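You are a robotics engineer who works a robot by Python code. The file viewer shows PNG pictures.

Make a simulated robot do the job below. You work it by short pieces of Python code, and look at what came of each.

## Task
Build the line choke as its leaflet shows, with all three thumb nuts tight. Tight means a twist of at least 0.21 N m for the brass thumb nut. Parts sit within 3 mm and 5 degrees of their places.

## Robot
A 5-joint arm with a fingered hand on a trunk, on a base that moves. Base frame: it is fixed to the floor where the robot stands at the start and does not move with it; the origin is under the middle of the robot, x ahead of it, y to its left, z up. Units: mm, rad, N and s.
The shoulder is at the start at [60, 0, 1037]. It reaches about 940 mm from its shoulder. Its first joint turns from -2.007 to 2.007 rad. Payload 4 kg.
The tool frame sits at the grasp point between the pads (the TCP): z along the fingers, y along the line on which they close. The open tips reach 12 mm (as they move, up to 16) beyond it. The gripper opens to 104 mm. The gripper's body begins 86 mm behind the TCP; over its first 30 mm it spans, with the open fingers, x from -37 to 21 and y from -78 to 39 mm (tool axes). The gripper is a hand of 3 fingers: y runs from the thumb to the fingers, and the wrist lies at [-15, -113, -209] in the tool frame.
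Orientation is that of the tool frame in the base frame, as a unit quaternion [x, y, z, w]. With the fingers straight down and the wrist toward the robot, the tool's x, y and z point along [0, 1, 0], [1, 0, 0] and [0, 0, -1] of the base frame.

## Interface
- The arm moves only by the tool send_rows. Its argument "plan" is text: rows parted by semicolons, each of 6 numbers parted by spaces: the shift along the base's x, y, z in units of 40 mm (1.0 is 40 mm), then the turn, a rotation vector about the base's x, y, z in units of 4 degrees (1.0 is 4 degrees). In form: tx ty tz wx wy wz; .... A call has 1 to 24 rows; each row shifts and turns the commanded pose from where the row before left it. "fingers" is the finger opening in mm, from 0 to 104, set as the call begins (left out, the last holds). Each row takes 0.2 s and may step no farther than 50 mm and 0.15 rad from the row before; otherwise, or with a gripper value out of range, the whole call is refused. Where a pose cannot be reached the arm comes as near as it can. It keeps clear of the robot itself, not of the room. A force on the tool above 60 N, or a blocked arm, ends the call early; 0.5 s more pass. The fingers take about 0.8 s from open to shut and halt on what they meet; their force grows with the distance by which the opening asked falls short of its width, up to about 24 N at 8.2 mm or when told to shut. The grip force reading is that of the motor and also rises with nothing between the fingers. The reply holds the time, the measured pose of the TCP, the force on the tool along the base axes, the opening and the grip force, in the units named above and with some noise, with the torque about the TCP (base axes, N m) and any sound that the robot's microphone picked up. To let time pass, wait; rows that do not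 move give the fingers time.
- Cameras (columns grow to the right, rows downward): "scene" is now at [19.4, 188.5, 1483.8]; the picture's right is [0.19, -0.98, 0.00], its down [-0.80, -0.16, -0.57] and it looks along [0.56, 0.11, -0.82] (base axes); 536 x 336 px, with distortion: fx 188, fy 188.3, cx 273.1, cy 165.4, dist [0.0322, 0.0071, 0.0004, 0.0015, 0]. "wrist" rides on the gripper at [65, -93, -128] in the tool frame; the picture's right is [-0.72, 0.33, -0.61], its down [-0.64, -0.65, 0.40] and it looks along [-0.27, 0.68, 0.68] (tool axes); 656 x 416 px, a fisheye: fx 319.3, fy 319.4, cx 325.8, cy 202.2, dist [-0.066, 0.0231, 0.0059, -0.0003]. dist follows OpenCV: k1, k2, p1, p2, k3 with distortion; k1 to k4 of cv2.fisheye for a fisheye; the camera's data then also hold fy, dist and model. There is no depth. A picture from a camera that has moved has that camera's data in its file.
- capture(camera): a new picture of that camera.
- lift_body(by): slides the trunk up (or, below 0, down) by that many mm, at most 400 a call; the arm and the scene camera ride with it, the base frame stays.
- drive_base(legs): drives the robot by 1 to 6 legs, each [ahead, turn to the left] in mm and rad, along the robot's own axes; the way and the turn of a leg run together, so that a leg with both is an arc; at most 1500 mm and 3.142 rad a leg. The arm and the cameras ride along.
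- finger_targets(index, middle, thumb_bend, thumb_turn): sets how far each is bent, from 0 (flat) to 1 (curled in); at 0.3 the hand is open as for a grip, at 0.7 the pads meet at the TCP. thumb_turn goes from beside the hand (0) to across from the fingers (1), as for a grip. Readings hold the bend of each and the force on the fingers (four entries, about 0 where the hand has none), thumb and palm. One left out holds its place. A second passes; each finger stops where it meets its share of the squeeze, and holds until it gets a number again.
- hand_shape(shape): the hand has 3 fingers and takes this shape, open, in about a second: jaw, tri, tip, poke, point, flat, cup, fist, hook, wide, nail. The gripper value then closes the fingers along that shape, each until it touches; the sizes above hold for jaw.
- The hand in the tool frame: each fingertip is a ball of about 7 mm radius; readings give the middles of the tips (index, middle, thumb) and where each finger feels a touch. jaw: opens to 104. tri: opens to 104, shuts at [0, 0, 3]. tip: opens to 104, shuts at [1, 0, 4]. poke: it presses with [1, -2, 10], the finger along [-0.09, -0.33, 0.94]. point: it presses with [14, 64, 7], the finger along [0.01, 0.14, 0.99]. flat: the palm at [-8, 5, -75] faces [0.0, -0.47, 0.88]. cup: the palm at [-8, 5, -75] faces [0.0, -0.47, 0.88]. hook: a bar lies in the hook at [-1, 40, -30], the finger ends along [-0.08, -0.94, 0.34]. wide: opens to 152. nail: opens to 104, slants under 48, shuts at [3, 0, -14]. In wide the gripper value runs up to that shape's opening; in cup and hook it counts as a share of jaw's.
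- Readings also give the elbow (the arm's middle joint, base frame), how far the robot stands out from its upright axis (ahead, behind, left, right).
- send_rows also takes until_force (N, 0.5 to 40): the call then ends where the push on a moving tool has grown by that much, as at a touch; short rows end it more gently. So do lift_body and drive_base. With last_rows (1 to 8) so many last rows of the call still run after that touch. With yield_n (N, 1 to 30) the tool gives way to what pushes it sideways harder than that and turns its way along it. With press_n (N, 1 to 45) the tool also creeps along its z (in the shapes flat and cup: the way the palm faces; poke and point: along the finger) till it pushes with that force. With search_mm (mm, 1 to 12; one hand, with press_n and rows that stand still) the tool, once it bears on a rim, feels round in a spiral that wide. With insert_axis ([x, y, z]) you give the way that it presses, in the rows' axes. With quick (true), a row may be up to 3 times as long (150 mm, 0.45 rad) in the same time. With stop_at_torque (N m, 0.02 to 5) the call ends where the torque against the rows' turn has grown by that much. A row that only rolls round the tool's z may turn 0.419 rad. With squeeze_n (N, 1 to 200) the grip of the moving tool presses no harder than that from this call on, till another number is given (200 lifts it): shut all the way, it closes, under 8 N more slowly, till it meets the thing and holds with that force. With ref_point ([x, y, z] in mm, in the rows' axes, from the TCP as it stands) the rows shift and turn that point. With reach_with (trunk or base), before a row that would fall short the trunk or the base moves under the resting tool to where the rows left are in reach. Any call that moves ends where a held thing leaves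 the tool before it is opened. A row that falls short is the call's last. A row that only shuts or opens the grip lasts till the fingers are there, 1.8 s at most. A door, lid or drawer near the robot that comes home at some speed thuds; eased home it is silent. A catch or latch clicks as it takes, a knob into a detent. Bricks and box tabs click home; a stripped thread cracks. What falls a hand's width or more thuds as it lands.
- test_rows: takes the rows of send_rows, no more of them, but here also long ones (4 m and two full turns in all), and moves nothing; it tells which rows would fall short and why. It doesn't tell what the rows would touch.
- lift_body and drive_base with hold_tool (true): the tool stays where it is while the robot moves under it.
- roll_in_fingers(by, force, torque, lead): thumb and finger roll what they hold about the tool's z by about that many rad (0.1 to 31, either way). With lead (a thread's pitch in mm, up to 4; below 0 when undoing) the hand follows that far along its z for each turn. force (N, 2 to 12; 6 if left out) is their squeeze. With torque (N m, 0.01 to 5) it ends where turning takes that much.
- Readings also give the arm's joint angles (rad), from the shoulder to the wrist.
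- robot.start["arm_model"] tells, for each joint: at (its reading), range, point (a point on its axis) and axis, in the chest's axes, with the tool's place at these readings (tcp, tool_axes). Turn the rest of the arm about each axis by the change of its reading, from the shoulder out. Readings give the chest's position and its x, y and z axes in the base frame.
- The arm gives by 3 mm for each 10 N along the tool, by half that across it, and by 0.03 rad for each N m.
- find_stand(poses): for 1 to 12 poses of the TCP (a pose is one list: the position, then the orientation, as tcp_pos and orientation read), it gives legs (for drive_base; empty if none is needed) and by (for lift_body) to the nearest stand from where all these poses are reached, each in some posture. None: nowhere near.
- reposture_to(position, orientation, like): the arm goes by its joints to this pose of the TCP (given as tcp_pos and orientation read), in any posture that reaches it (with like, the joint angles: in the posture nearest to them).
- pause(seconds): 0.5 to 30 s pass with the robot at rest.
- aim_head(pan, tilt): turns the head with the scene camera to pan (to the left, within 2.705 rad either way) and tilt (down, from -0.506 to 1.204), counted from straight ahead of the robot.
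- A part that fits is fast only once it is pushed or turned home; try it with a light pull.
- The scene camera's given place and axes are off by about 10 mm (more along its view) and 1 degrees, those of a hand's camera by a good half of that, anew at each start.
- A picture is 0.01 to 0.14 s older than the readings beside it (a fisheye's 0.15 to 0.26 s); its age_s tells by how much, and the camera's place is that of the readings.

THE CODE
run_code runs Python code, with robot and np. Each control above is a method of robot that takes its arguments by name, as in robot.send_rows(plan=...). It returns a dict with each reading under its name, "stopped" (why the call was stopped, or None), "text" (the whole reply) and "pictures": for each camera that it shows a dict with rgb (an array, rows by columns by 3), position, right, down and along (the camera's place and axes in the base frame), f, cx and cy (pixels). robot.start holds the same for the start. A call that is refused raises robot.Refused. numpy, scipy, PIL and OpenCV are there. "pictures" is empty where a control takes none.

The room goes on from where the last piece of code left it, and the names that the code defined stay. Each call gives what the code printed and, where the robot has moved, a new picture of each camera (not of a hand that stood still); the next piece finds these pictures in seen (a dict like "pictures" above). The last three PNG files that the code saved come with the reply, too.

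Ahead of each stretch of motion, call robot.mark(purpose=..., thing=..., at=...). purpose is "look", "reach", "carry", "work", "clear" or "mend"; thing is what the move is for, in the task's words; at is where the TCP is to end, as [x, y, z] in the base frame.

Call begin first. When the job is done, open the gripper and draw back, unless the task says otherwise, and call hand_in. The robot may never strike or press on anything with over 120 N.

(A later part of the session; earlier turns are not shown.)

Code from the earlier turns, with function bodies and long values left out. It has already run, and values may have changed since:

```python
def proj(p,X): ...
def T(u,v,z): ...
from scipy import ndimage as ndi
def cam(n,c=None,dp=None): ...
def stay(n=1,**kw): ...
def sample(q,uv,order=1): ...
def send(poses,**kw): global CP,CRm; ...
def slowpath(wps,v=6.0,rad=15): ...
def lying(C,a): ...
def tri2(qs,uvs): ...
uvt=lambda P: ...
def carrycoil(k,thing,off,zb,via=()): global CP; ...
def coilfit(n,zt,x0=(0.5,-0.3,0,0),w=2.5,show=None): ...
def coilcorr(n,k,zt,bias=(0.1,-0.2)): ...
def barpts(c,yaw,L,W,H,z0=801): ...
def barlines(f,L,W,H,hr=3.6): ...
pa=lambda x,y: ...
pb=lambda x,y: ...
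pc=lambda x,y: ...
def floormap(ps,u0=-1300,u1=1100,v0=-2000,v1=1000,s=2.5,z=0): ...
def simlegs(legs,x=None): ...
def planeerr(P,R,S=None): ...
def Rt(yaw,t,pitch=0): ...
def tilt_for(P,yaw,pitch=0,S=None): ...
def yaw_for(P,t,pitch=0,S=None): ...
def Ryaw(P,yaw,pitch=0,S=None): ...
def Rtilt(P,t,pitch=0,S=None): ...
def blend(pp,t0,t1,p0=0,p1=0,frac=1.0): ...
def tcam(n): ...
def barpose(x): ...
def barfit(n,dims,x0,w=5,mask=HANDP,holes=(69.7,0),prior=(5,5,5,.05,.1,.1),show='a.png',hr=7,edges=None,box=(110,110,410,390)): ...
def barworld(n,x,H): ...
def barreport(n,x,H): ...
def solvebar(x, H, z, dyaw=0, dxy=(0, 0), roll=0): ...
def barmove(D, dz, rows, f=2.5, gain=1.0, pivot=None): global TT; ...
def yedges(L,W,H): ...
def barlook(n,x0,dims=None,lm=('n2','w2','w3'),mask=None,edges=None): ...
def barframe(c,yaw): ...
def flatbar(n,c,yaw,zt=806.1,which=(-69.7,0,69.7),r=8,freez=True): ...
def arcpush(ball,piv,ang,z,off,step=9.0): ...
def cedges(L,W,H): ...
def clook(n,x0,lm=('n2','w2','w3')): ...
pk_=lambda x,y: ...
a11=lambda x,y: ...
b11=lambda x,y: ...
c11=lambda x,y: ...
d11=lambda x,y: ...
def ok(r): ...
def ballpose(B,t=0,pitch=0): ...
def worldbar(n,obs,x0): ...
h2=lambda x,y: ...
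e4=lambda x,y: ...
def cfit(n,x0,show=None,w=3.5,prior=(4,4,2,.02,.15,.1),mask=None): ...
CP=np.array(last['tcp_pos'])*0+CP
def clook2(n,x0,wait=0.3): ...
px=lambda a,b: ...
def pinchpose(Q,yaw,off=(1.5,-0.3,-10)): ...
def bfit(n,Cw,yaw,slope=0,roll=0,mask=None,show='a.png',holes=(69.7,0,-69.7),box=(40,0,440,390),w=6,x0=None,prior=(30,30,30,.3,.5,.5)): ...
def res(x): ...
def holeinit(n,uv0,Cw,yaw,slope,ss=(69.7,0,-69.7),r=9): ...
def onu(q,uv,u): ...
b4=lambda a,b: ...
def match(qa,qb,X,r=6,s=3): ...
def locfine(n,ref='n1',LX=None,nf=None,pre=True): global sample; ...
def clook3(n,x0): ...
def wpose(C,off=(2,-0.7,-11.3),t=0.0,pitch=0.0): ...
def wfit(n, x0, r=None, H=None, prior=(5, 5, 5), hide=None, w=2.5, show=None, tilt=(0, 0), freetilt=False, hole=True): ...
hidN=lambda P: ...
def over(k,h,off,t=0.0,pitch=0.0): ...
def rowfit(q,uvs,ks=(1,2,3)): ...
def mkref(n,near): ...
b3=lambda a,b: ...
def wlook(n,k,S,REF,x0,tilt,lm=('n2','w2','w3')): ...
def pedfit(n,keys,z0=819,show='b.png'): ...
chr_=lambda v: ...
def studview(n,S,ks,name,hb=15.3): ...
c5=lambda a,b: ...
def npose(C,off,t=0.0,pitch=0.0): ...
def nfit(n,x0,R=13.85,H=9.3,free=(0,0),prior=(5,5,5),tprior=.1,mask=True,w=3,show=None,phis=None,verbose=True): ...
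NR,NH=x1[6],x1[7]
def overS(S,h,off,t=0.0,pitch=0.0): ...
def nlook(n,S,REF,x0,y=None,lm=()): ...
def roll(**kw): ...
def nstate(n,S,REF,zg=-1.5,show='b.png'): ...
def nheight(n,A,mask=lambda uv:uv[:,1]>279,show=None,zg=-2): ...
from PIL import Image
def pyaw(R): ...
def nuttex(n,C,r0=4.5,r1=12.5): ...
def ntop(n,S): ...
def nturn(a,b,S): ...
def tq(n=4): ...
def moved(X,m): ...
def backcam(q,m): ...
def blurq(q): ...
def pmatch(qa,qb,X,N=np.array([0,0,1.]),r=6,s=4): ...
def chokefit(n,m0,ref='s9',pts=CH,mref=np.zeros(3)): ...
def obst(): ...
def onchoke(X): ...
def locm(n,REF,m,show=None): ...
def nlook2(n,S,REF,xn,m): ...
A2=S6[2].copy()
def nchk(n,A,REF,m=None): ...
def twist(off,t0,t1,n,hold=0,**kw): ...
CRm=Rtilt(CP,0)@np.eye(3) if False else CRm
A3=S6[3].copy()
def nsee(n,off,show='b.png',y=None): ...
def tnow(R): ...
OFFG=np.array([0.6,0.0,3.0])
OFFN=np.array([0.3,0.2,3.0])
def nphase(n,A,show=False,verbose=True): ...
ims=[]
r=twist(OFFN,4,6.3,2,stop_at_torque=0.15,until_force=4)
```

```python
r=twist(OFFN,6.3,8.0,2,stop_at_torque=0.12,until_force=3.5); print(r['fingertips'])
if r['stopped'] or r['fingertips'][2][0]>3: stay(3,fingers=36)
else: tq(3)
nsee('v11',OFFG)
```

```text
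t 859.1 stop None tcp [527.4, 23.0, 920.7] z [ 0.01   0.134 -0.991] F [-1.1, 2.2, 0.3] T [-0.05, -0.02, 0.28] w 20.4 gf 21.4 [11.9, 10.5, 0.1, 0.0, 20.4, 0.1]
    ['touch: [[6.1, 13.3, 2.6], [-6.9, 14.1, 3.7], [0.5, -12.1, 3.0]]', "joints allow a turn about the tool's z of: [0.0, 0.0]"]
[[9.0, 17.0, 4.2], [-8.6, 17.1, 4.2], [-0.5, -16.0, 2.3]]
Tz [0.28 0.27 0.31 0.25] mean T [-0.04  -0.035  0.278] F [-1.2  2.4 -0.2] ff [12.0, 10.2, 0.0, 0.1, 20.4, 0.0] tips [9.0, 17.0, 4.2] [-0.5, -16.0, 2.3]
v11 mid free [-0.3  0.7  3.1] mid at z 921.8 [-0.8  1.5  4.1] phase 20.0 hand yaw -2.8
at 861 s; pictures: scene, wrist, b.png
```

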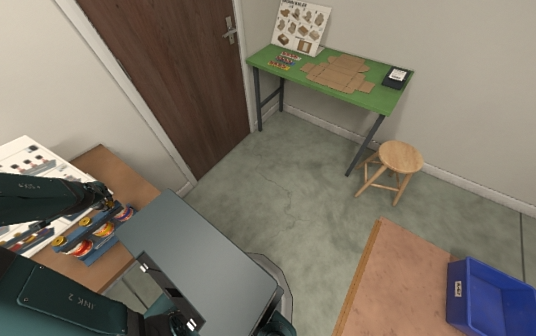

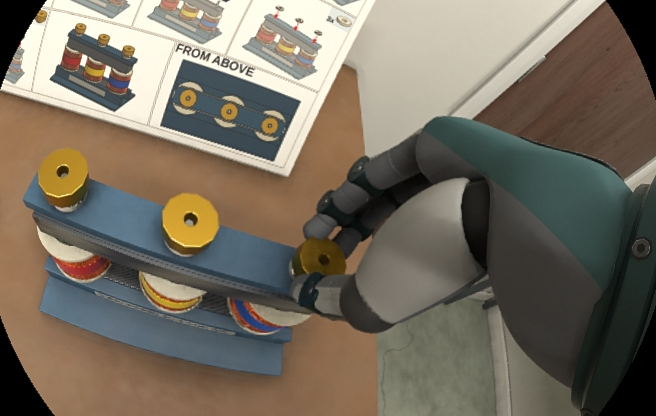

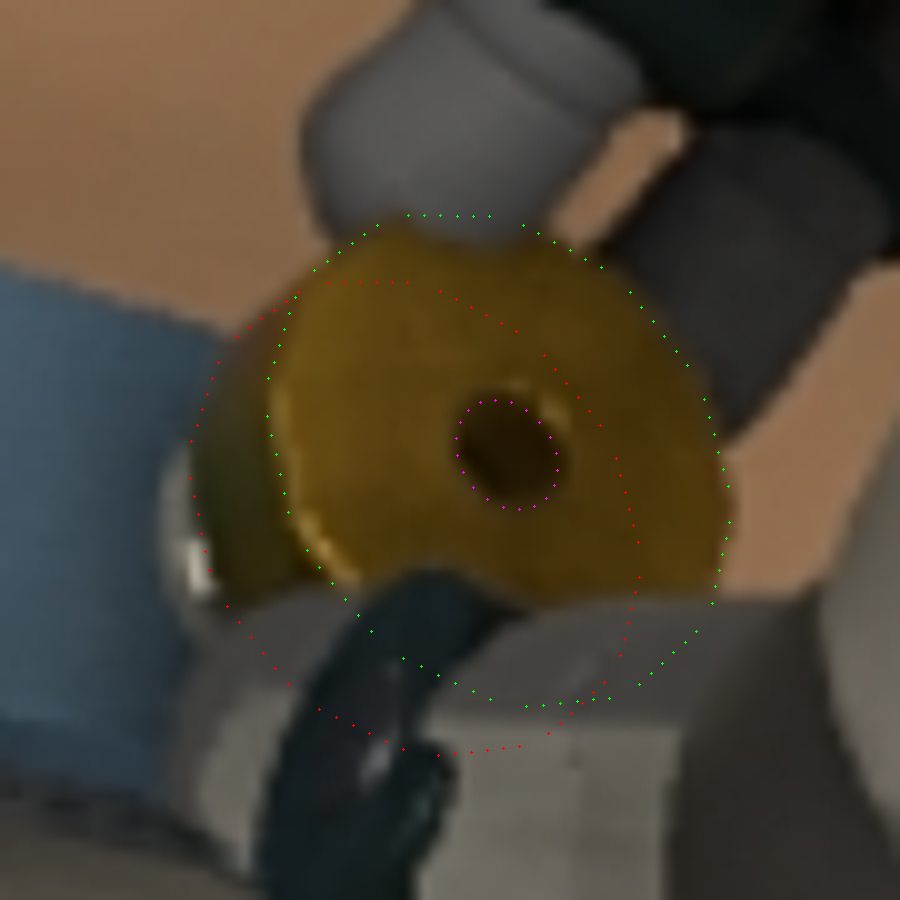

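```python
Cm3=CP+CRm@np.array([-0.4,0.6,3.2]); Cm2=Cm3+T(1.3,69.5,0); print(uvt(Cm3),uvt(Cm2))
def hop(Cm,t0,t1=-10):
    P1,R1=npose(Cm,OFFG,np.radians(t1))
    robot.mark(purpose='clear',thing='brass thumb nut',at=(CP+[0,0,23]).tolist())
    ok(stay(2,fingers=36))
    robot.mark(purpose='reach',thing='brass thumb nut',at=P1.tolist())
    pp=slowpath([CP+[0,0,25],P1+[0,0,25],P1],v=10,rad=10); n=len(pp)
    ts=np.radians(t0+(t1-t0)*np.clip((np.arange(n)-1)/(n-5),0,1))
    poses=[(p,Rtilt(p,t)) for p,t in zip(pp,ts)]; poses+=[poses[-1]]*2
    print([uvt(p).tolist() for p in pp])
    return ok(send(poses,fingers=36))
hop(Cm2,8)
nsee('w1',OFFG); nphase('w1',A2)
```

```text
[ 509.4 -149.9  917.9] [510.7 -80.4 917.9]
t 862.6 stop None tcp [527.8, 22.3, 920.1] z [ 0.008  0.14  -0.99 ] F [-0.3, 0.7, -0.3] T [0.01, 0.01, 0.01] w 37.1 gf 0.0 [0.0, 0.0, 0.1, 0.1, 0.1, 0.0]
    ['mean force: [-0.3, 0.32, -0.23]', "joints allow a turn about the tool's z of: [0.0, 0.0]"]
[[508.8, -149.7, 923.8], [508.8, -149.7, 930.1], [508.8, -149.3, 939.5], [509.0, -143.1, 945.7], [509.2, -133.8, 946.1], [509.5, -124.5, 946.1], [509.7, -115.1, 946.1], [510.0, -105.7, 946.0], [510.2, -96.4, 946.0], [510.5, -87.0, 945.6], [510.7, -80.9, 939.3], [510.7, -80.5, 930.0], [510.7, -80.5, 923.6], [510.7, -80.5, 921.0]]
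t 865.8 stop None tcp [509.8, 88.3, 920.5] z [ 0.088 -0.15  -0.985] F [-0.6, -0.5, 0.1] T [0.01, 0.02, -0.05] w 37.1 gf 0.0 [0.0, 0.1, 0.0, 0.0, 0.1, 0.0]
    ['mean force: [-0.06, 0.1, -0.36]', "joints allow a turn about the tool's z of: [0.0, 0.0]"]
w1 mid free [ 2.4 -0.7  3.4] mid at z 921.8 [ 2.6 -1.   3. ] phase 16.9 hand yaw 30.0
w1 phase 19.0 far 38 18.5 18 near 79 19.5 49 hand yaw 30.0
at 866 s; pictures: scene, wrist, b.png
```

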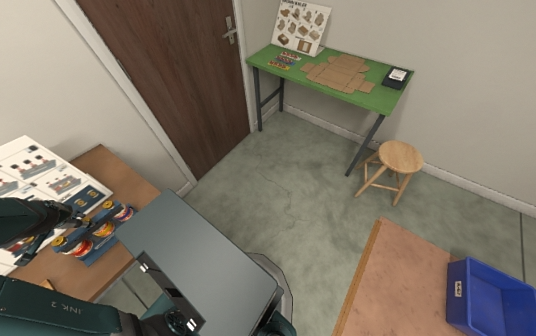

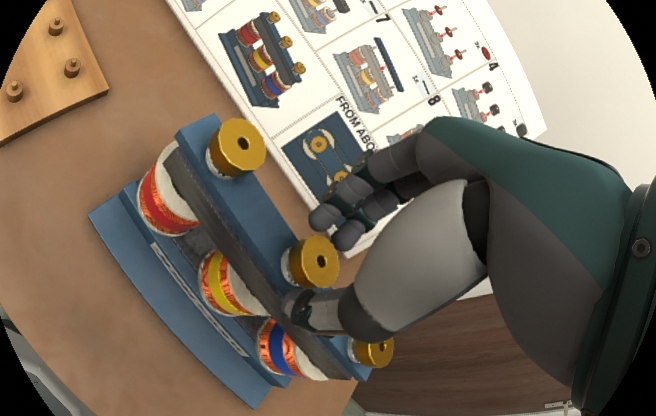

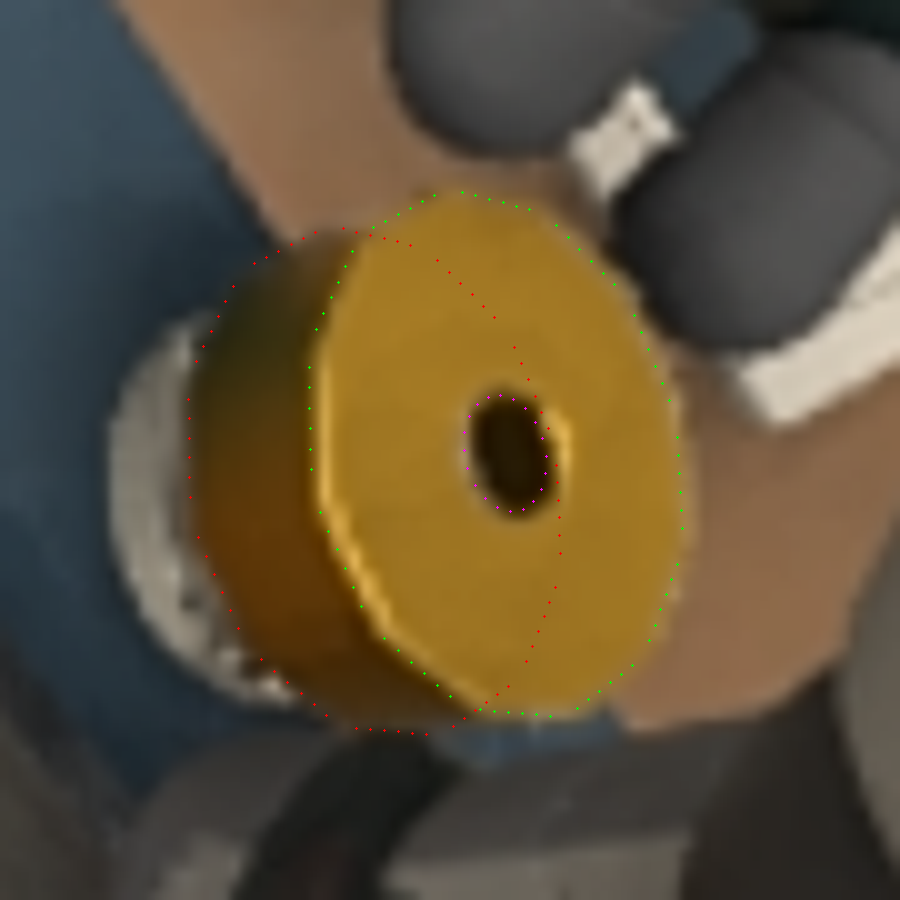

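```python
robot.mark(purpose='work',thing='brass thumb nut',at=CP.tolist())
P=CP+CRm@np.array([1.8,-1.1,0.1]); R=Rtilt(P,np.radians(-10))
r=ok(send([(P,R)]*6,fingers=11,squeeze_n=21)); print(r['fingertips'])
a,b,_=nsee('w2',OFFG)
if np.linalg.norm(r['ft_force'])<3.5 and abs(b[0]-0.3)<1.3:
    r=twist(OFFN,-10,2,7,stop_at_torque=0.25,until_force=5); print(r['fingertips'])
    if r['stopped'] or r['fingertips'][2][0]>3: stay(3,fingers=36)
    else: tq(3)
    nsee('w3',OFFG)
```

```text
t 867.1 stop None tcp [505.2, 88.6, 919.9] z [ 0.09  -0.146 -0.985] F [0.9, -3.2, -0.2] T [0.01, -0.04, 0.02] w 20.9 gf 20.9 [8.5, 9.7, 0.0, 0.0, 17.6, 0.0]
    ['mean force: [0.06, -2.0, -0.16]', 'touch: [[6.3, 14.3, 3.4], [-7.3, 13.0, 3.5], [0.1, -11.6, 1.9]]', "joints allow a turn about the tool's z of: [0.0, 0.0]"]
[[8.9, 17.0, 4.1], [-9.0, 16.6, 3.2], [-1.1, -17.2, 2.1]]
w2 mid free [0.4 0.9 3.2] mid at z 921.8 [0.9 0.1 2.2] phase 20.8 hand yaw 30.1
t 869.5 stop None tcp [505.2, 88.4, 920.2] z [-0.004  0.031 -1.   ] F [0.0, 0.2, -0.1] T [-0.04, -0.04, 0.17] w 20.5 gf 21.0 [9.4, 9.9, 0.0, 0.0, 17.4, 0.0]
    ['touch: [[5.8, 13.9, 3.6], [-8.0, 13.9, 3.6], [0.2, -11.7, 1.6]]', "joints allow a turn about the tool's z of: [0.0, 0.0]"]
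[[8.9, 17.0, 4.1], [-8.7, 17.6, 3.1], [-1.1, -17.2, 2.1]]
Tz [0.17 0.14 0.16 0.17] mean T [-0.028 -0.032  0.16 ] F [-0.1 -0.2 -0.6] ff [9.3, 9.8, 0.1, 0.0, 17.4, 0.0] tips [8.9, 17.0, 4.1] [0.4, -16.6, 1.9]
w3 mid free [ 1.1 -0.8  1.6] mid at z 921.8 [0.4 0.1 2.8] phase 3.9 hand yaw 13.5
at 871 s; pictures: scene, wrist, b.png
```

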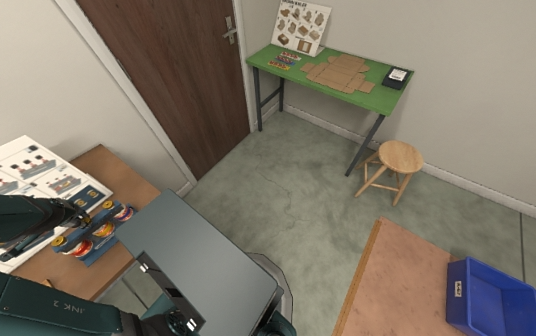

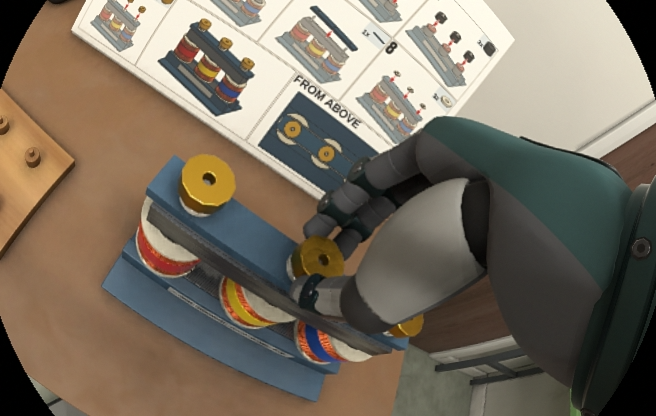

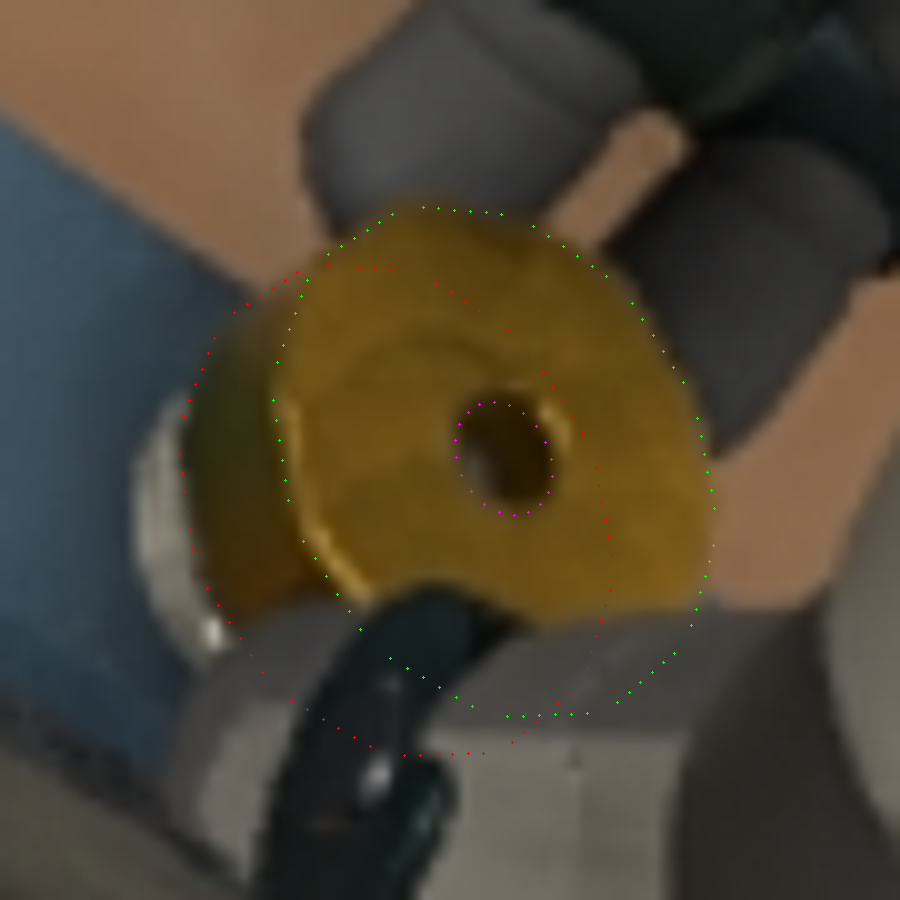

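```python
nphase('w2',A2); nphase('w3',A2)
r=twist(OFFN,2,6,3,stop_at_torque=0.13,until_force=4); print(r['fingertips'])
if r['stopped'] or r['fingertips'][2][0]>3: stay(3,fingers=36)
else: tq(3)
nsee('w4',OFFG); nphase('w4',A2)
ims=[nphase(n,A2,verbose=False)[1][::-1] for n in ('t7','t8','t9','t10','w1','w2','w3','w4')]
Image.fromarray(np.clip(np.vstack(ims)*1.3,0,255).astype(np.uint8)).resize((1440,800),Image.LANCZOS).save('a.png')
```

```text
w2 phase 17.5 far 15 0.0 0 near 52 17.5 34 hand yaw 30.1
w3 phase 6.0 far 18 9.0 7 near 42 4.5 21 hand yaw 13.5
t 872.0 stop None tcp [505.0, 88.3, 920.3] z [-0.01   0.101 -0.995] F [2.8, -1.1, -0.9] T [-0.09, -0.06, 0.18] w 20.5 gf 21.1 [9.3, 12.0, 0.0, 0.0, 17.1, 0.0]
    ['touch: [[5.9, 14.3, 3.3], [-7.2, 13.9, 4.4], [2.1, -12.1, 2.1]]', "joints allow a turn about the tool's z of: [0.0, 0.0]"]
[[8.9, 17.8, 4.1], [-8.7, 18.7, 2.5], [0.4, -16.6, 1.9]]
Tz [0.18 0.19 0.21 0.19] mean T [-0.048 -0.075  0.192] F [ 2.6 -0.8 -1.2] ff [9.5, 11.8, 0.1, 0.1, 17.1, 0.0] tips [8.9, 17.8, 4.1] [0.4, -16.6, 1.9]
w4 mid free [0.7 0.2 2.3] mid at z 921.8 [0.3 0.9 3.2] phase 2.7 hand yaw 7.6
w4 phase 3.5 far 10 0.0 0 near 38 3.5 21 hand yaw 7.6
at 874 s; pictures: scene, wrist, b.png, a.png
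```

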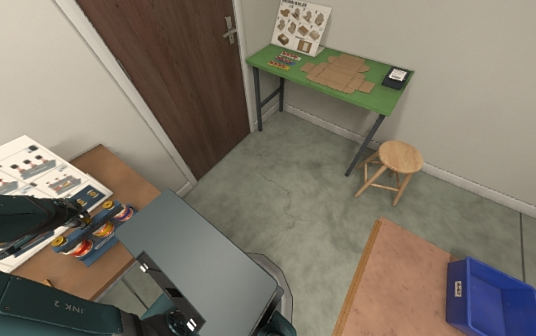

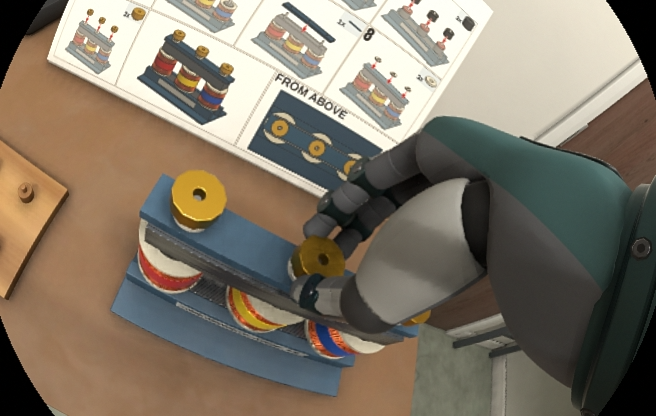

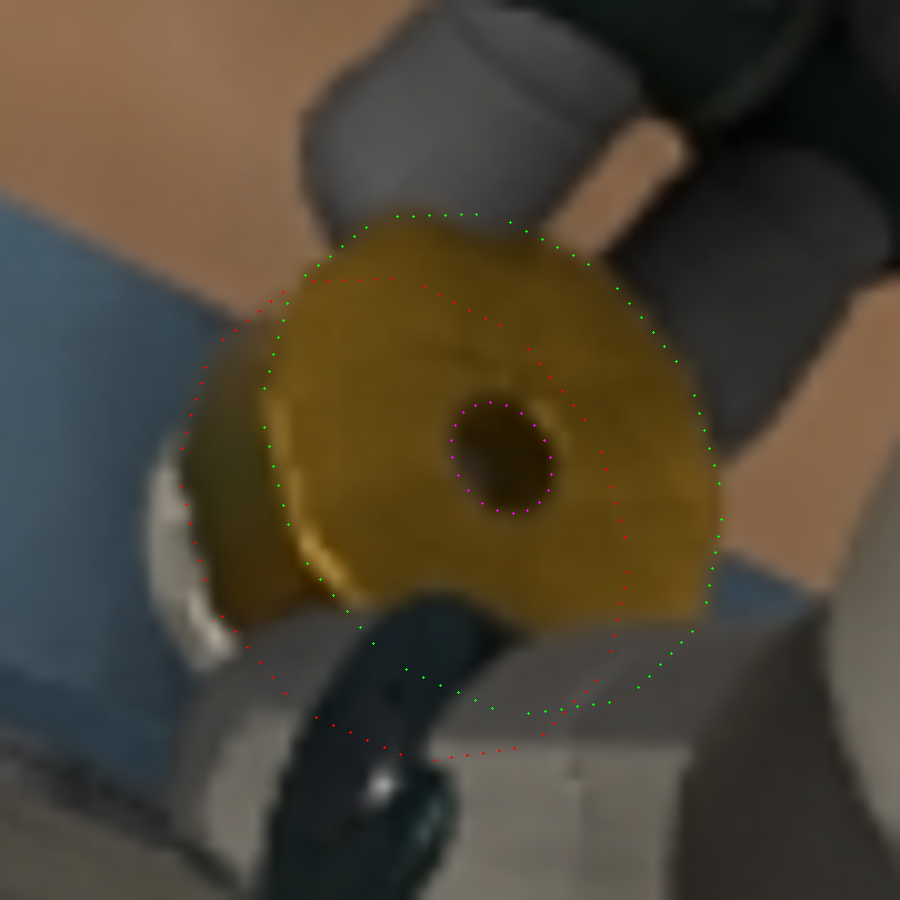

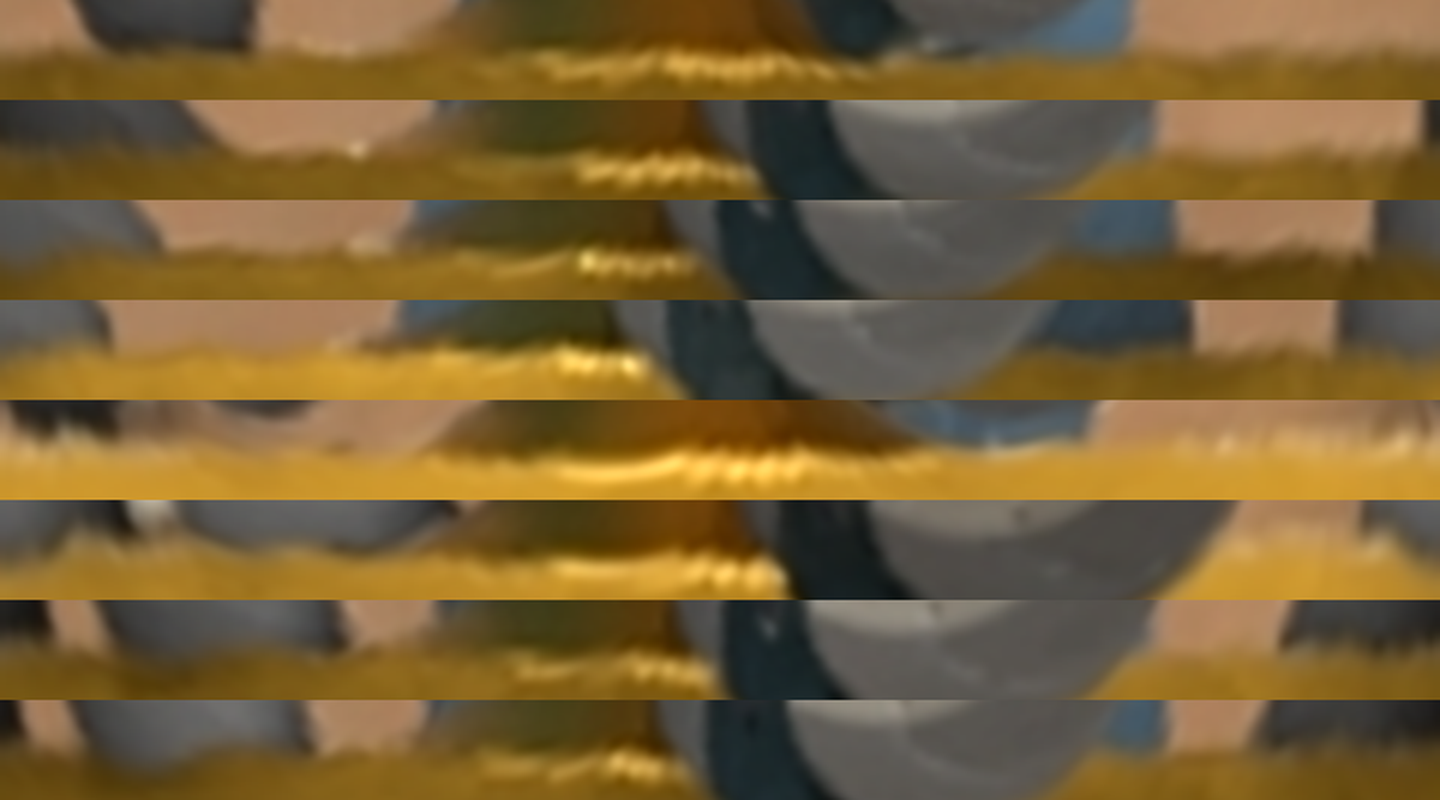

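```python
CPs=CP.copy()
r=twist(OFFN,6,11,3,stop_at_torque=0.12,until_force=4); print(r['fingertips'])
if r['stopped'] or r['fingertips'][2][0]>3: stay(3,fingers=36)
else: tq(3)
nsee('w5',OFFG); nphase('w5',A2)
def strips(ns,A,fn='a.png'):
    ims=[nphase(n,A,verbose=False)[1][::-1] for n in ns]
    Image.fromarray(np.clip(np.vstack(ims)*1.3,0,255).astype(np.uint8)).resize((1440,100*len(ns)),Image.LANCZOS).save(fn)
strips(('w2','w3','w4','w5'),A2)
```

```text
t 874.6 stop None tcp [505.0, 88.2, 920.2] z [-0.002  0.186 -0.983] F [0.6, 0.3, 0.6] T [-0.04, -0.06, 0.21] w 20.5 gf 21.4 [10.2, 12.5, 0.0, 0.1, 17.7, 0.1]
    ['touch: [[5.7, 13.7, 3.1], [-7.1, 14.3, 3.5], [-0.6, -12.2, 3.6]]', "joints allow a turn about the tool's z of: [0.0, 0.0]"]
[[8.9, 17.8, 4.1], [-8.7, 18.7, 2.5], [-1.8, -17.4, 1.3]]
Tz [0.21 0.22 0.18 0.18] mean T [-0.082 -0.057  0.198] F [2.  0.4 0.2] ff [10.7, 11.7, 0.0, 0.1, 18.0, 0.0] tips [9.5, 17.0, 3.9] [-0.5, -17.0, 1.8]
w5 mid free [0.5 1.1 3.2] mid at z 921.8 [0.9 0.4 2.3] phase 28.2 hand yaw 1.0
w5 phase 28.5 far 4 0.0 0 near 34 28.5 26 hand yaw 1.0
at 876 s; pictures: scene, wrist, b.png, a.png
```

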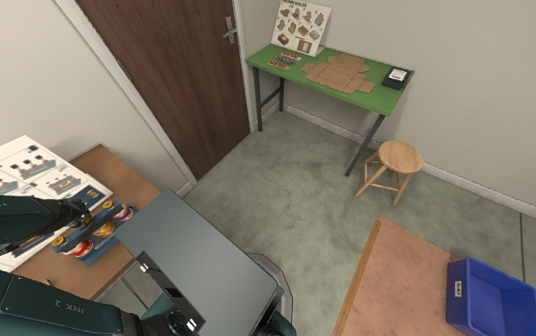

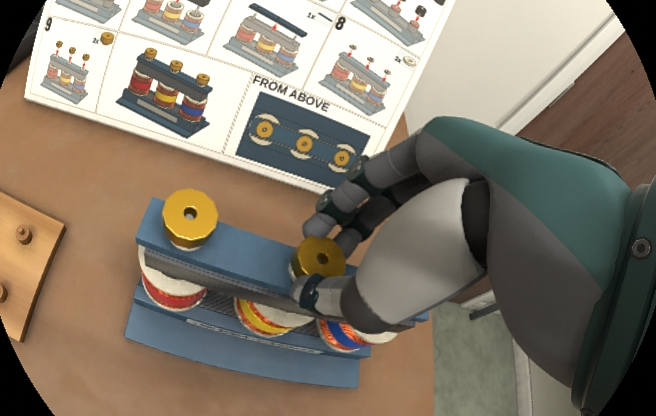

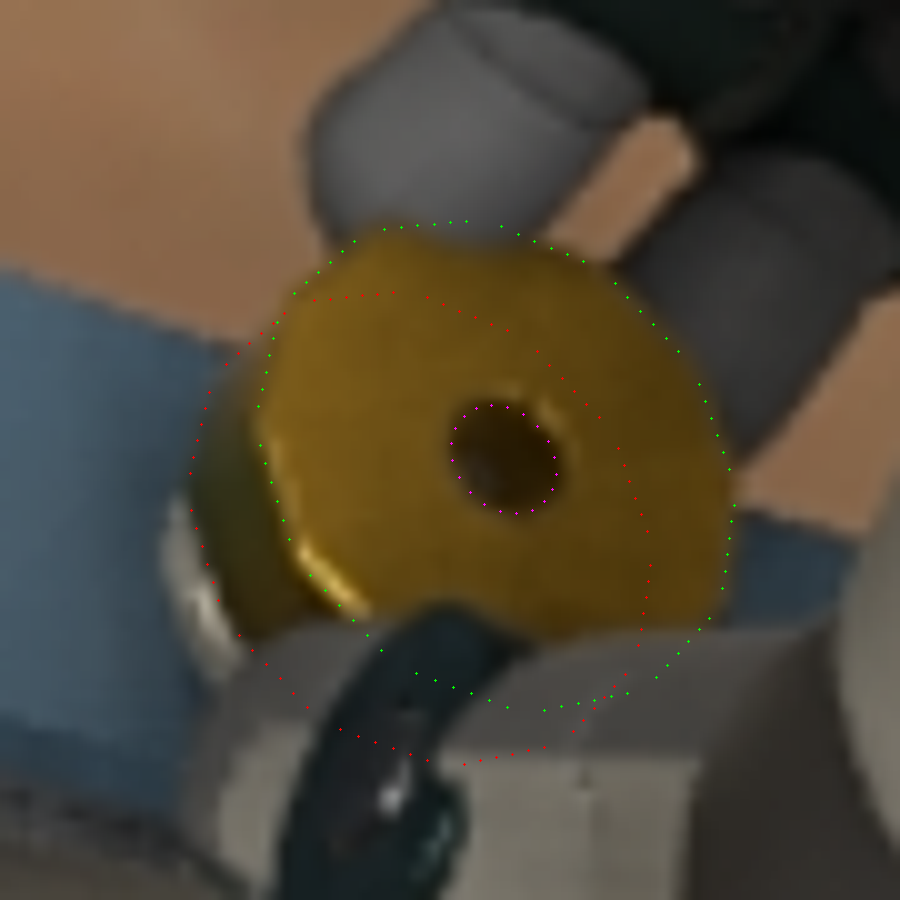

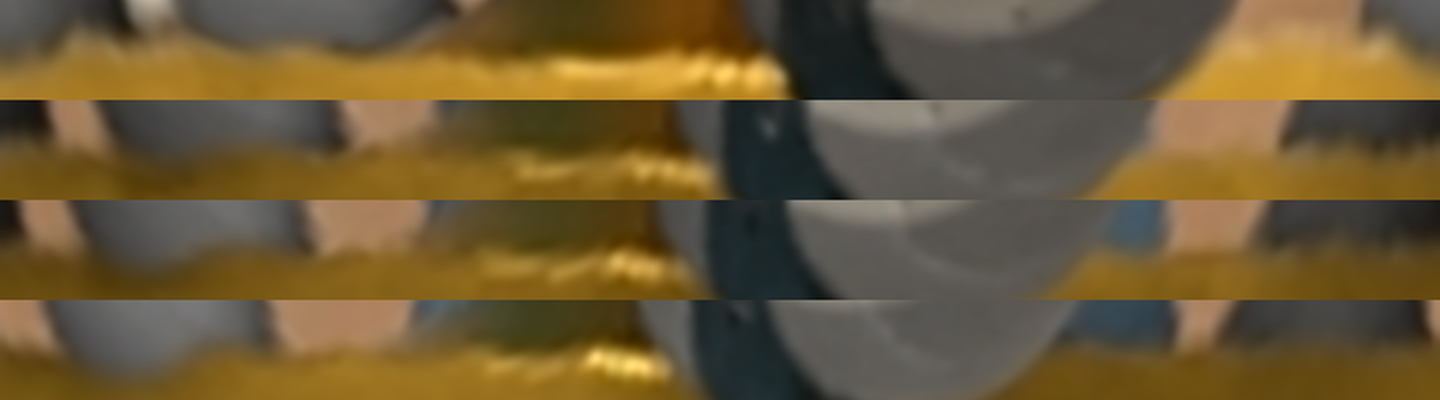

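```python
def rewind(xm,t0,t1=-10):
    """open, wind the hand back about the nut and stop with the nut at OFFG"""
    xm=np.array(xm,float); Cm=CP+CRm@xm
    n=int(np.ceil(abs(t1-t0)/4.2)); ts=np.linspace(t0,t1,n+1)[1:]
    poses=[(CP.copy(),CRm.copy())]+[npose(Cm,xm+(OFFG-xm)*min(1,(i+1)/3),np.radians(t)) for i,t in enumerate(ts)]; poses+=[poses[-1]]*2
    return ok(send(poses,fingers=34))
rewind((0.6,0.6,2.8),11)
a,b,_=nsee('w6',OFFG); nphase('w6',A2)
```

```text
t 878.6 stop None tcp [507.2, 86.9, 919.9] z [ 0.088 -0.15  -0.985] F [1.0, -0.4, 0.1] T [-0.01, -0.02, -0.02] w 35.1 gf 0.1 [0.0, 0.1, 0.0, 0.0, 0.1, 0.0]
    ['mean force: [-0.19, 0.08, 0.23]', "joints allow a turn about the tool's z of: [0.0, 0.0]"]
w6 mid free [1.5 0.1 2. ] mid at z 921.8 [1.3 0.4 2.3] phase 0.0 hand yaw 30.2
w6 phase 29.0 far 35 1.0 27 near 79 28.0 67 hand yaw 30.2
at 879 s; pictures: scene, wrist, b.png
```

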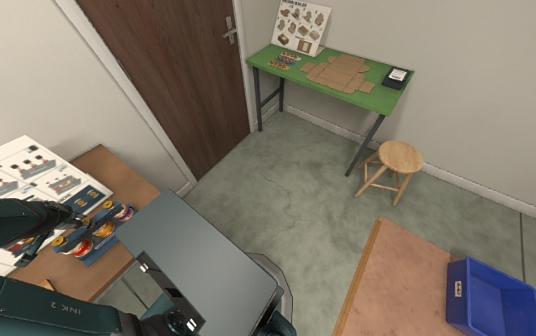

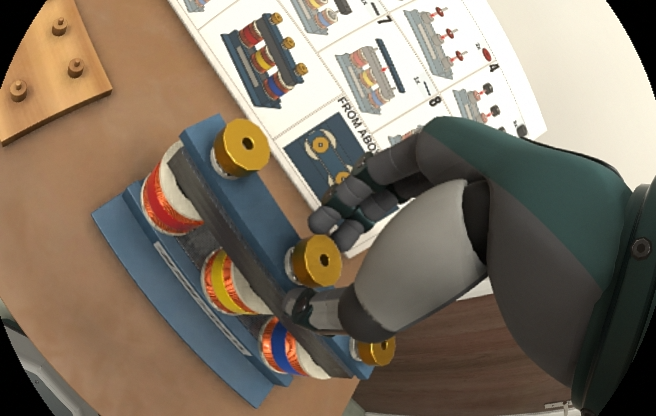

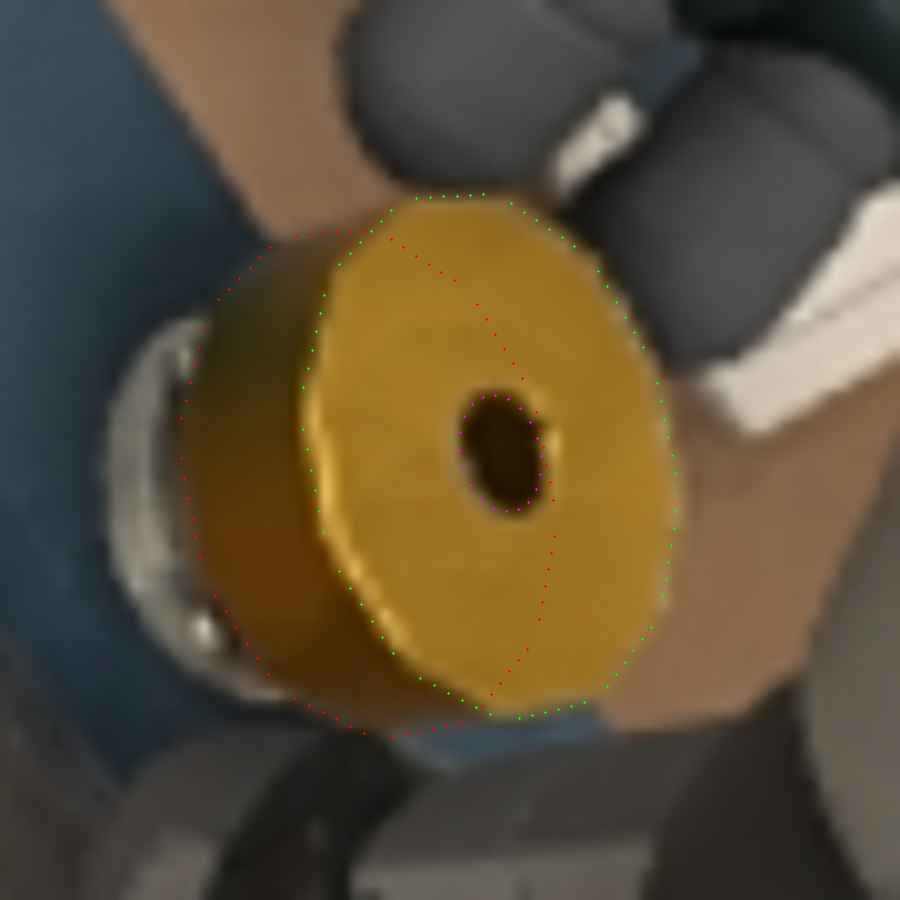

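```python
robot.mark(purpose='work',thing='brass thumb nut',at=CP.tolist())
def guard(r):
    print(r['fingertips'])
    if r['stopped'] or r['fingertips'][2][0]>3: stay(3,fingers=36); return None
    return tq(3)
P=CP+CRm@np.array([0.7,0,-0.6]); R=Rtilt(P,np.radians(-10))
r=ok(send([(P,R)]*6,fingers=11,squeeze_n=21)); print(r['fingertips'])
a,b,_=nsee('w7',OFFG)
if np.linalg.norm(r['ft_force'])<4 and abs(b[0]-0.3)<1.3:
    guard(twist(OFFN,-10,2,7,stop_at_torque=0.27,until_force=5))
    nsee('w8',OFFG); nphase('w8',A2); strips(('w5','w6','w7','w8'),A2)
```

```text
t 879.9 stop None tcp [506.2, 88.9, 921.7] z [ 0.087 -0.149 -0.985] F [-1.7, 1.8, -0.1] T [0.01, 0.04, -0.02] w 22.6 gf 15.0 [5.4, 5.8, 0.1, 0.0, 10.8, 0.0]
    ['mean force: [-0.52, 0.68, -0.28]', 'touch: [[6.3, 15.0, 3.6], [-8.5, 14.4, 3.1], [-0.7, -13.1, 2.8]]', "joints allow a turn about the tool's z of: [0.0, 0.0]"]
[[8.6, 17.1, 4.1], [-9.3, 18.4, 3.5], [0.0, -18.0, 1.6]]
w7 mid free [-0.3  0.8  4.3] mid at z 921.8 [-0.2  0.6  4.1] phase 24.0 hand yaw 30.2
t 881.8 stop None tcp [506.5, 89.2, 921.9] z [-0.005  0.035 -0.999] F [0.3, 1.4, 0.3] T [-0.02, -0.05, 0.13] w 21.0 gf 21.2 [9.1, 9.9, 0.0, 0.0, 17.2, 0.0]
    ['touch: [[6.8, 12.0, 2.7], [-7.0, 14.6, 2.8], [-2.8, -12.0, 2.3]]', "joints allow a turn about the tool's z of: [0.0, 0.0]"]
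[[9.0, 15.6, 2.5], [-9.3, 18.0, 3.4], [-3.0, -17.1, 2.2]]
Tz [0.13 0.1  0.13 0.14] mean T [-0.022 -0.045  0.125] F [-0.1  0.9  0. ] ff [10.3, 11.2, 0.0, 0.0, 19.0, 0.1] tips [9.2, 16.4, 3.3] [-0.7, -16.9, 2.3]
w8 mid free [-0.4  0.2  3.8] mid at z 921.8 [-0.5  0.2  3.8] phase 27.9 hand yaw 13.4
w8 phase 21.5 far 19 1.5 10 near 48 21.0 20 hand yaw 13.4
at 883 s; pictures: scene, wrist, b.png, a.png
```

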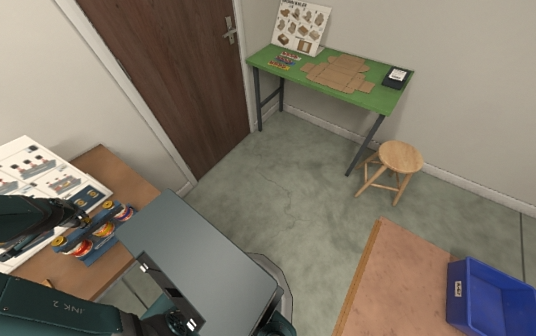

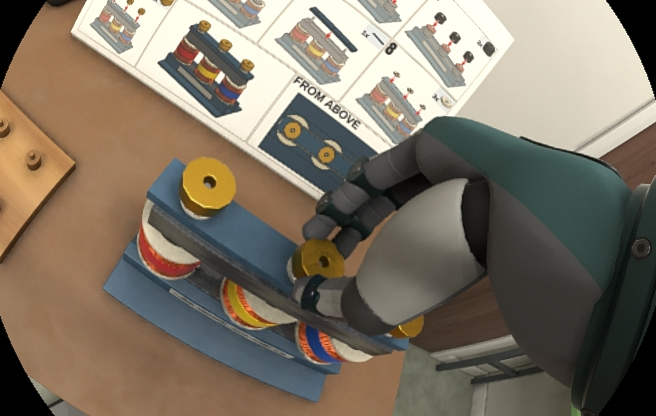

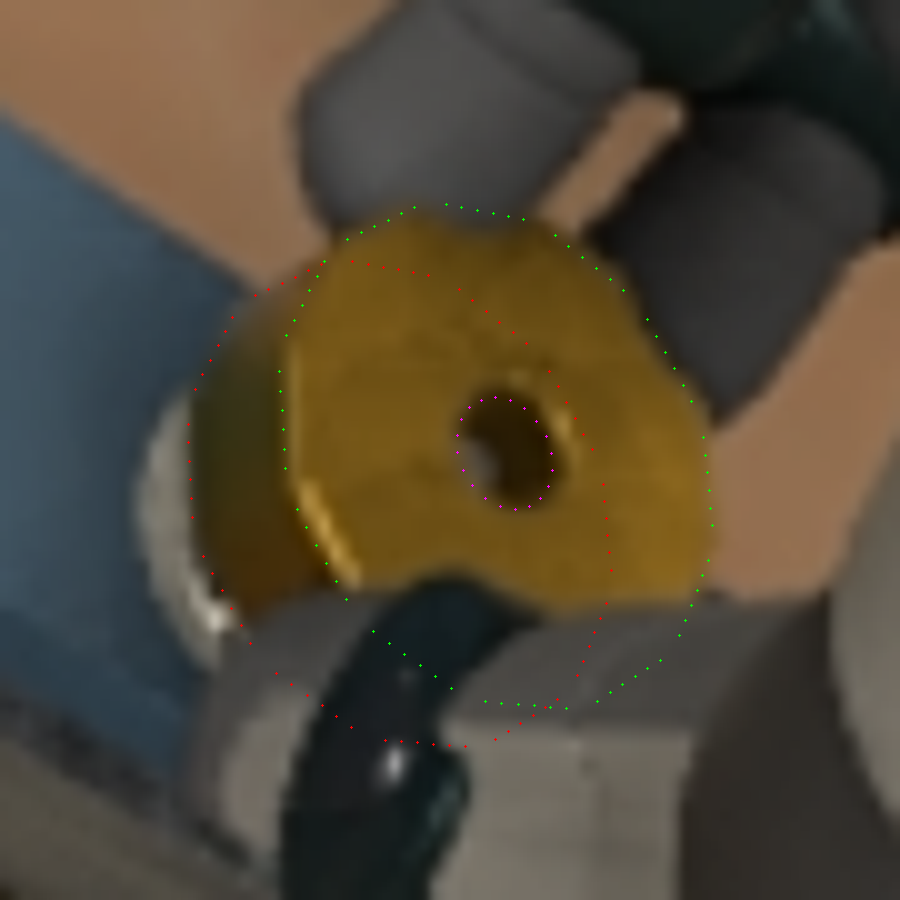

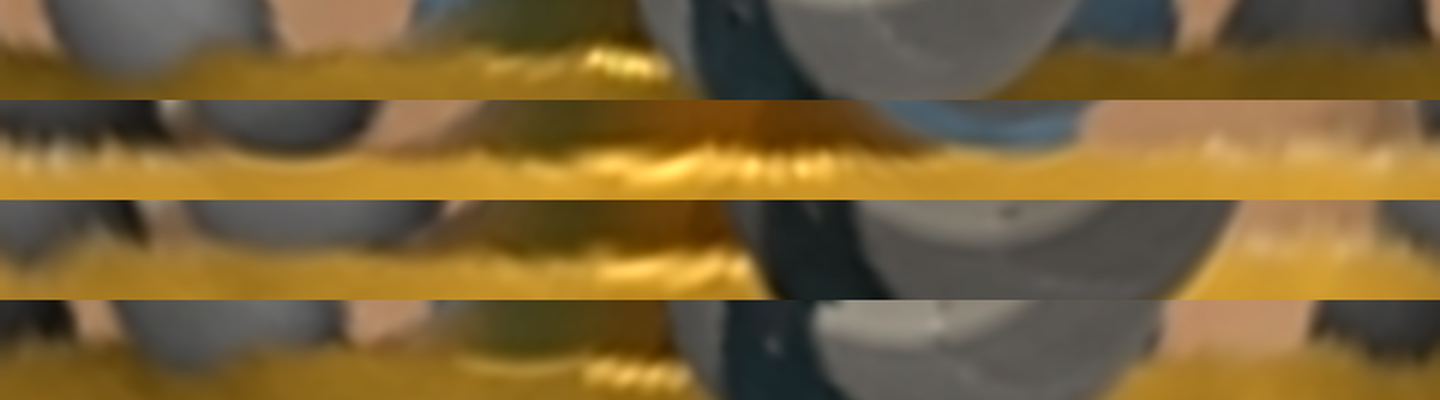

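```python
P=CP+CRm@np.array([-0.4,0,0.5]); CPk=CP.copy()
Cn=P+CRm@OFFN
poses=[npose(Cn,OFFN,np.radians(t)) for t in (3.8,5.6,7.3,8.6)]
guard(send(poses,stop_at_torque=0.2,until_force=4))
nsee('w9',OFFG); nphase('w9',A2); strips(('w5','w8','w9'),A2)
```

```text
t 884.5 stop None tcp [506.7, 89.2, 922.0] z [-0.008  0.146 -0.989] F [0.3, 2.7, 1.1] T [-0.02, -0.04, 0.22] w 19.6 gf 21.2 [12.2, 10.9, 0.0, 0.0, 19.8, 0.1]
    ['touch: [[6.0, 13.0, 2.8], [-6.6, 14.4, 3.8], [-1.5, -12.1, 2.5]]', "joints allow a turn about the tool's z of: [0.0, 0.0]"]
[[8.7, 16.5, 4.6], [-9.2, 18.1, 3.8], [-0.7, -16.9, 2.3]]
Tz [0.22 0.24 0.28 0.25] mean T [-0.042 -0.05   0.248] F [-0.   2.2  0.8] ff [12.3, 10.4, 0.0, 0.0, 19.0, 0.1] tips [8.7, 16.5, 4.6] [0.8, -17.0, 1.0]
w9 mid free [-0.6 -0.4  3. ] mid at z 921.8 [-1.4  0.8  4.7] phase 25.1 hand yaw 4.2
w9 phase 24.5 far 10 0.0 0 near 32 24.5 18 hand yaw 4.2
at 886 s; pictures: scene, wrist, b.png, a.png
```

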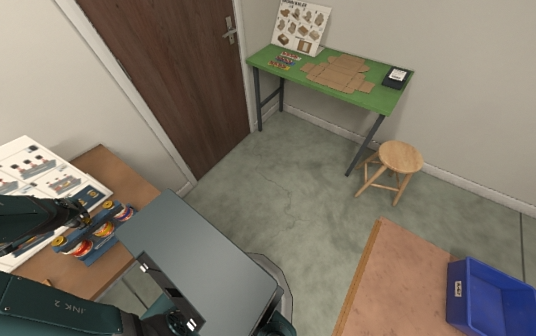

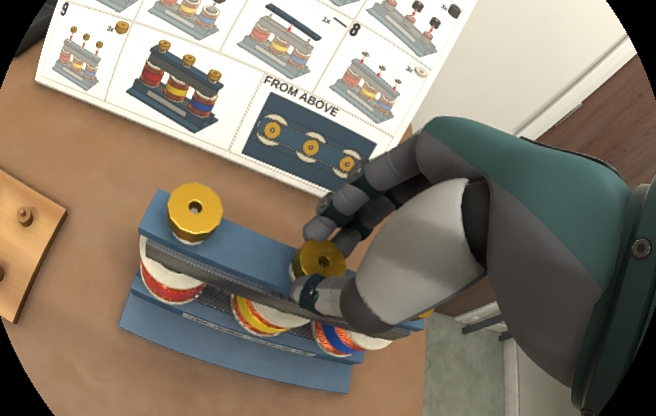

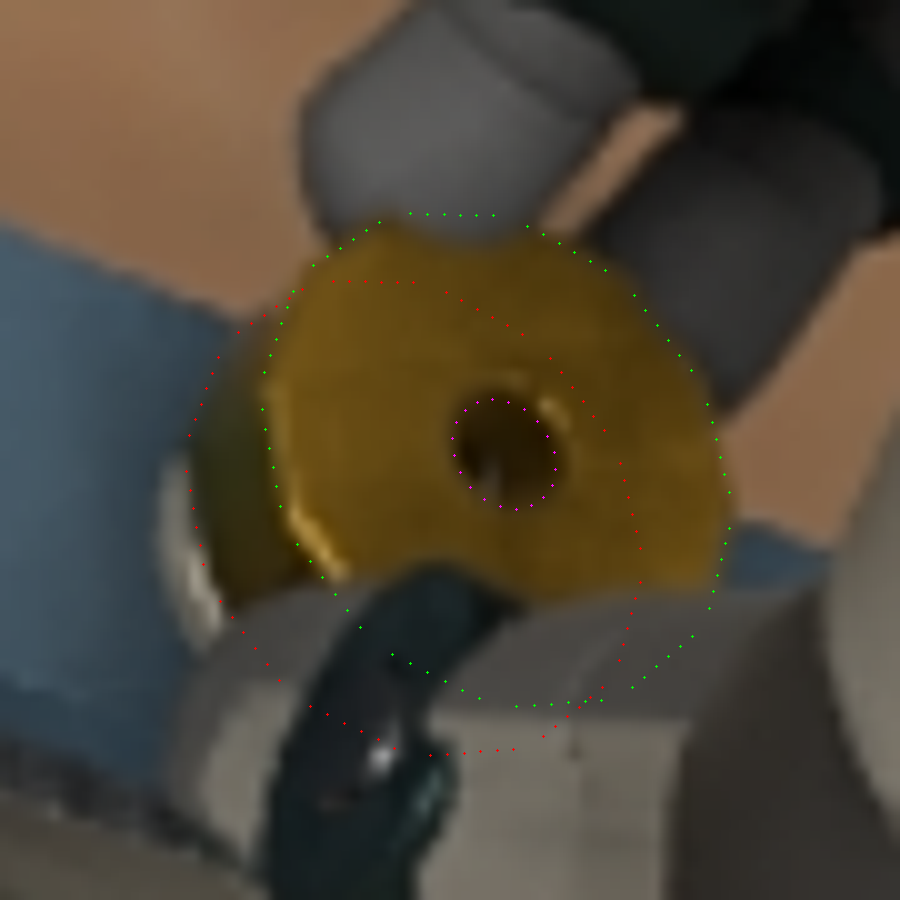

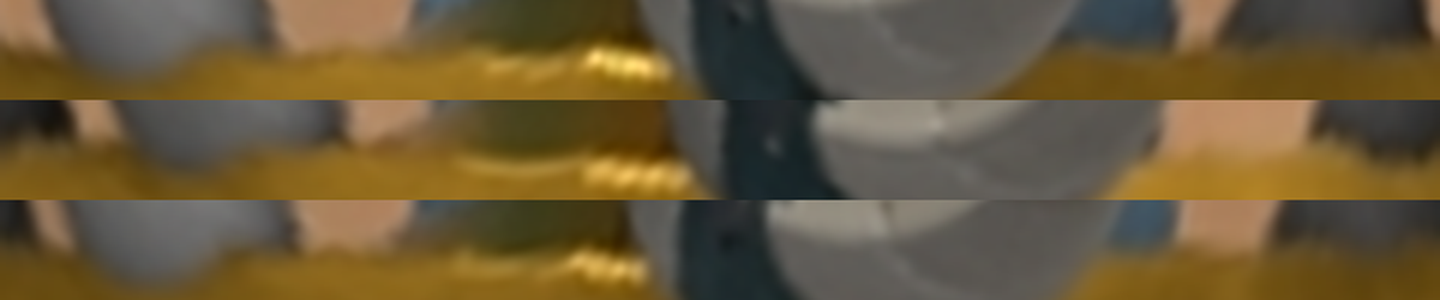

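```python
Cn=CP+CRm@(OFFN+[-0.6,0,0.2])
guard(send([npose(Cn,OFFN,np.radians(t)) for t in (9.6,10.5)],stop_at_torque=0.12,until_force=3.5))
nsee('w10',OFFG); nphase('w10',A2); strips(('w5','w9','w10'),A2)
```

```text
t 886.9 stop None tcp [506.7, 88.6, 922.0] z [-0.002  0.18  -0.984] F [-0.3, 2.9, 0.3] T [-0.03, -0.04, 0.26] w 19.9 gf 21.4 [13.3, 10.0, 0.1, 0.0, 18.9, 0.1]
    ['touch: [[5.4, 12.8, 3.2], [-6.9, 14.4, 3.8], [1.1, -12.0, 1.5]]', "joints allow a turn about the tool's z of: [0.0, 0.0]"]
[[8.7, 16.5, 4.6], [-9.1, 17.2, 2.9], [0.8, -17.0, 1.0]]
Tz [0.26 0.23 0.27 0.29] mean T [-0.032 -0.035  0.262] F [0.4 3.4 0.4] ff [13.2, 10.0, 0.0, 0.0, 18.9, 0.0] tips [8.7, 16.5, 4.6] [0.8, -17.0, 1.0]
w10 mid free [-0.4 -0.   3.3] mid at z 921.8 [-0.6  0.3  3.7] phase 22.8 hand yaw 1.4
w10 phase 26.0 far 6 0.0 0 near 30 26.0 14 hand yaw 1.4
at 888 s; pictures: scene, wrist, b.png, a.png
```

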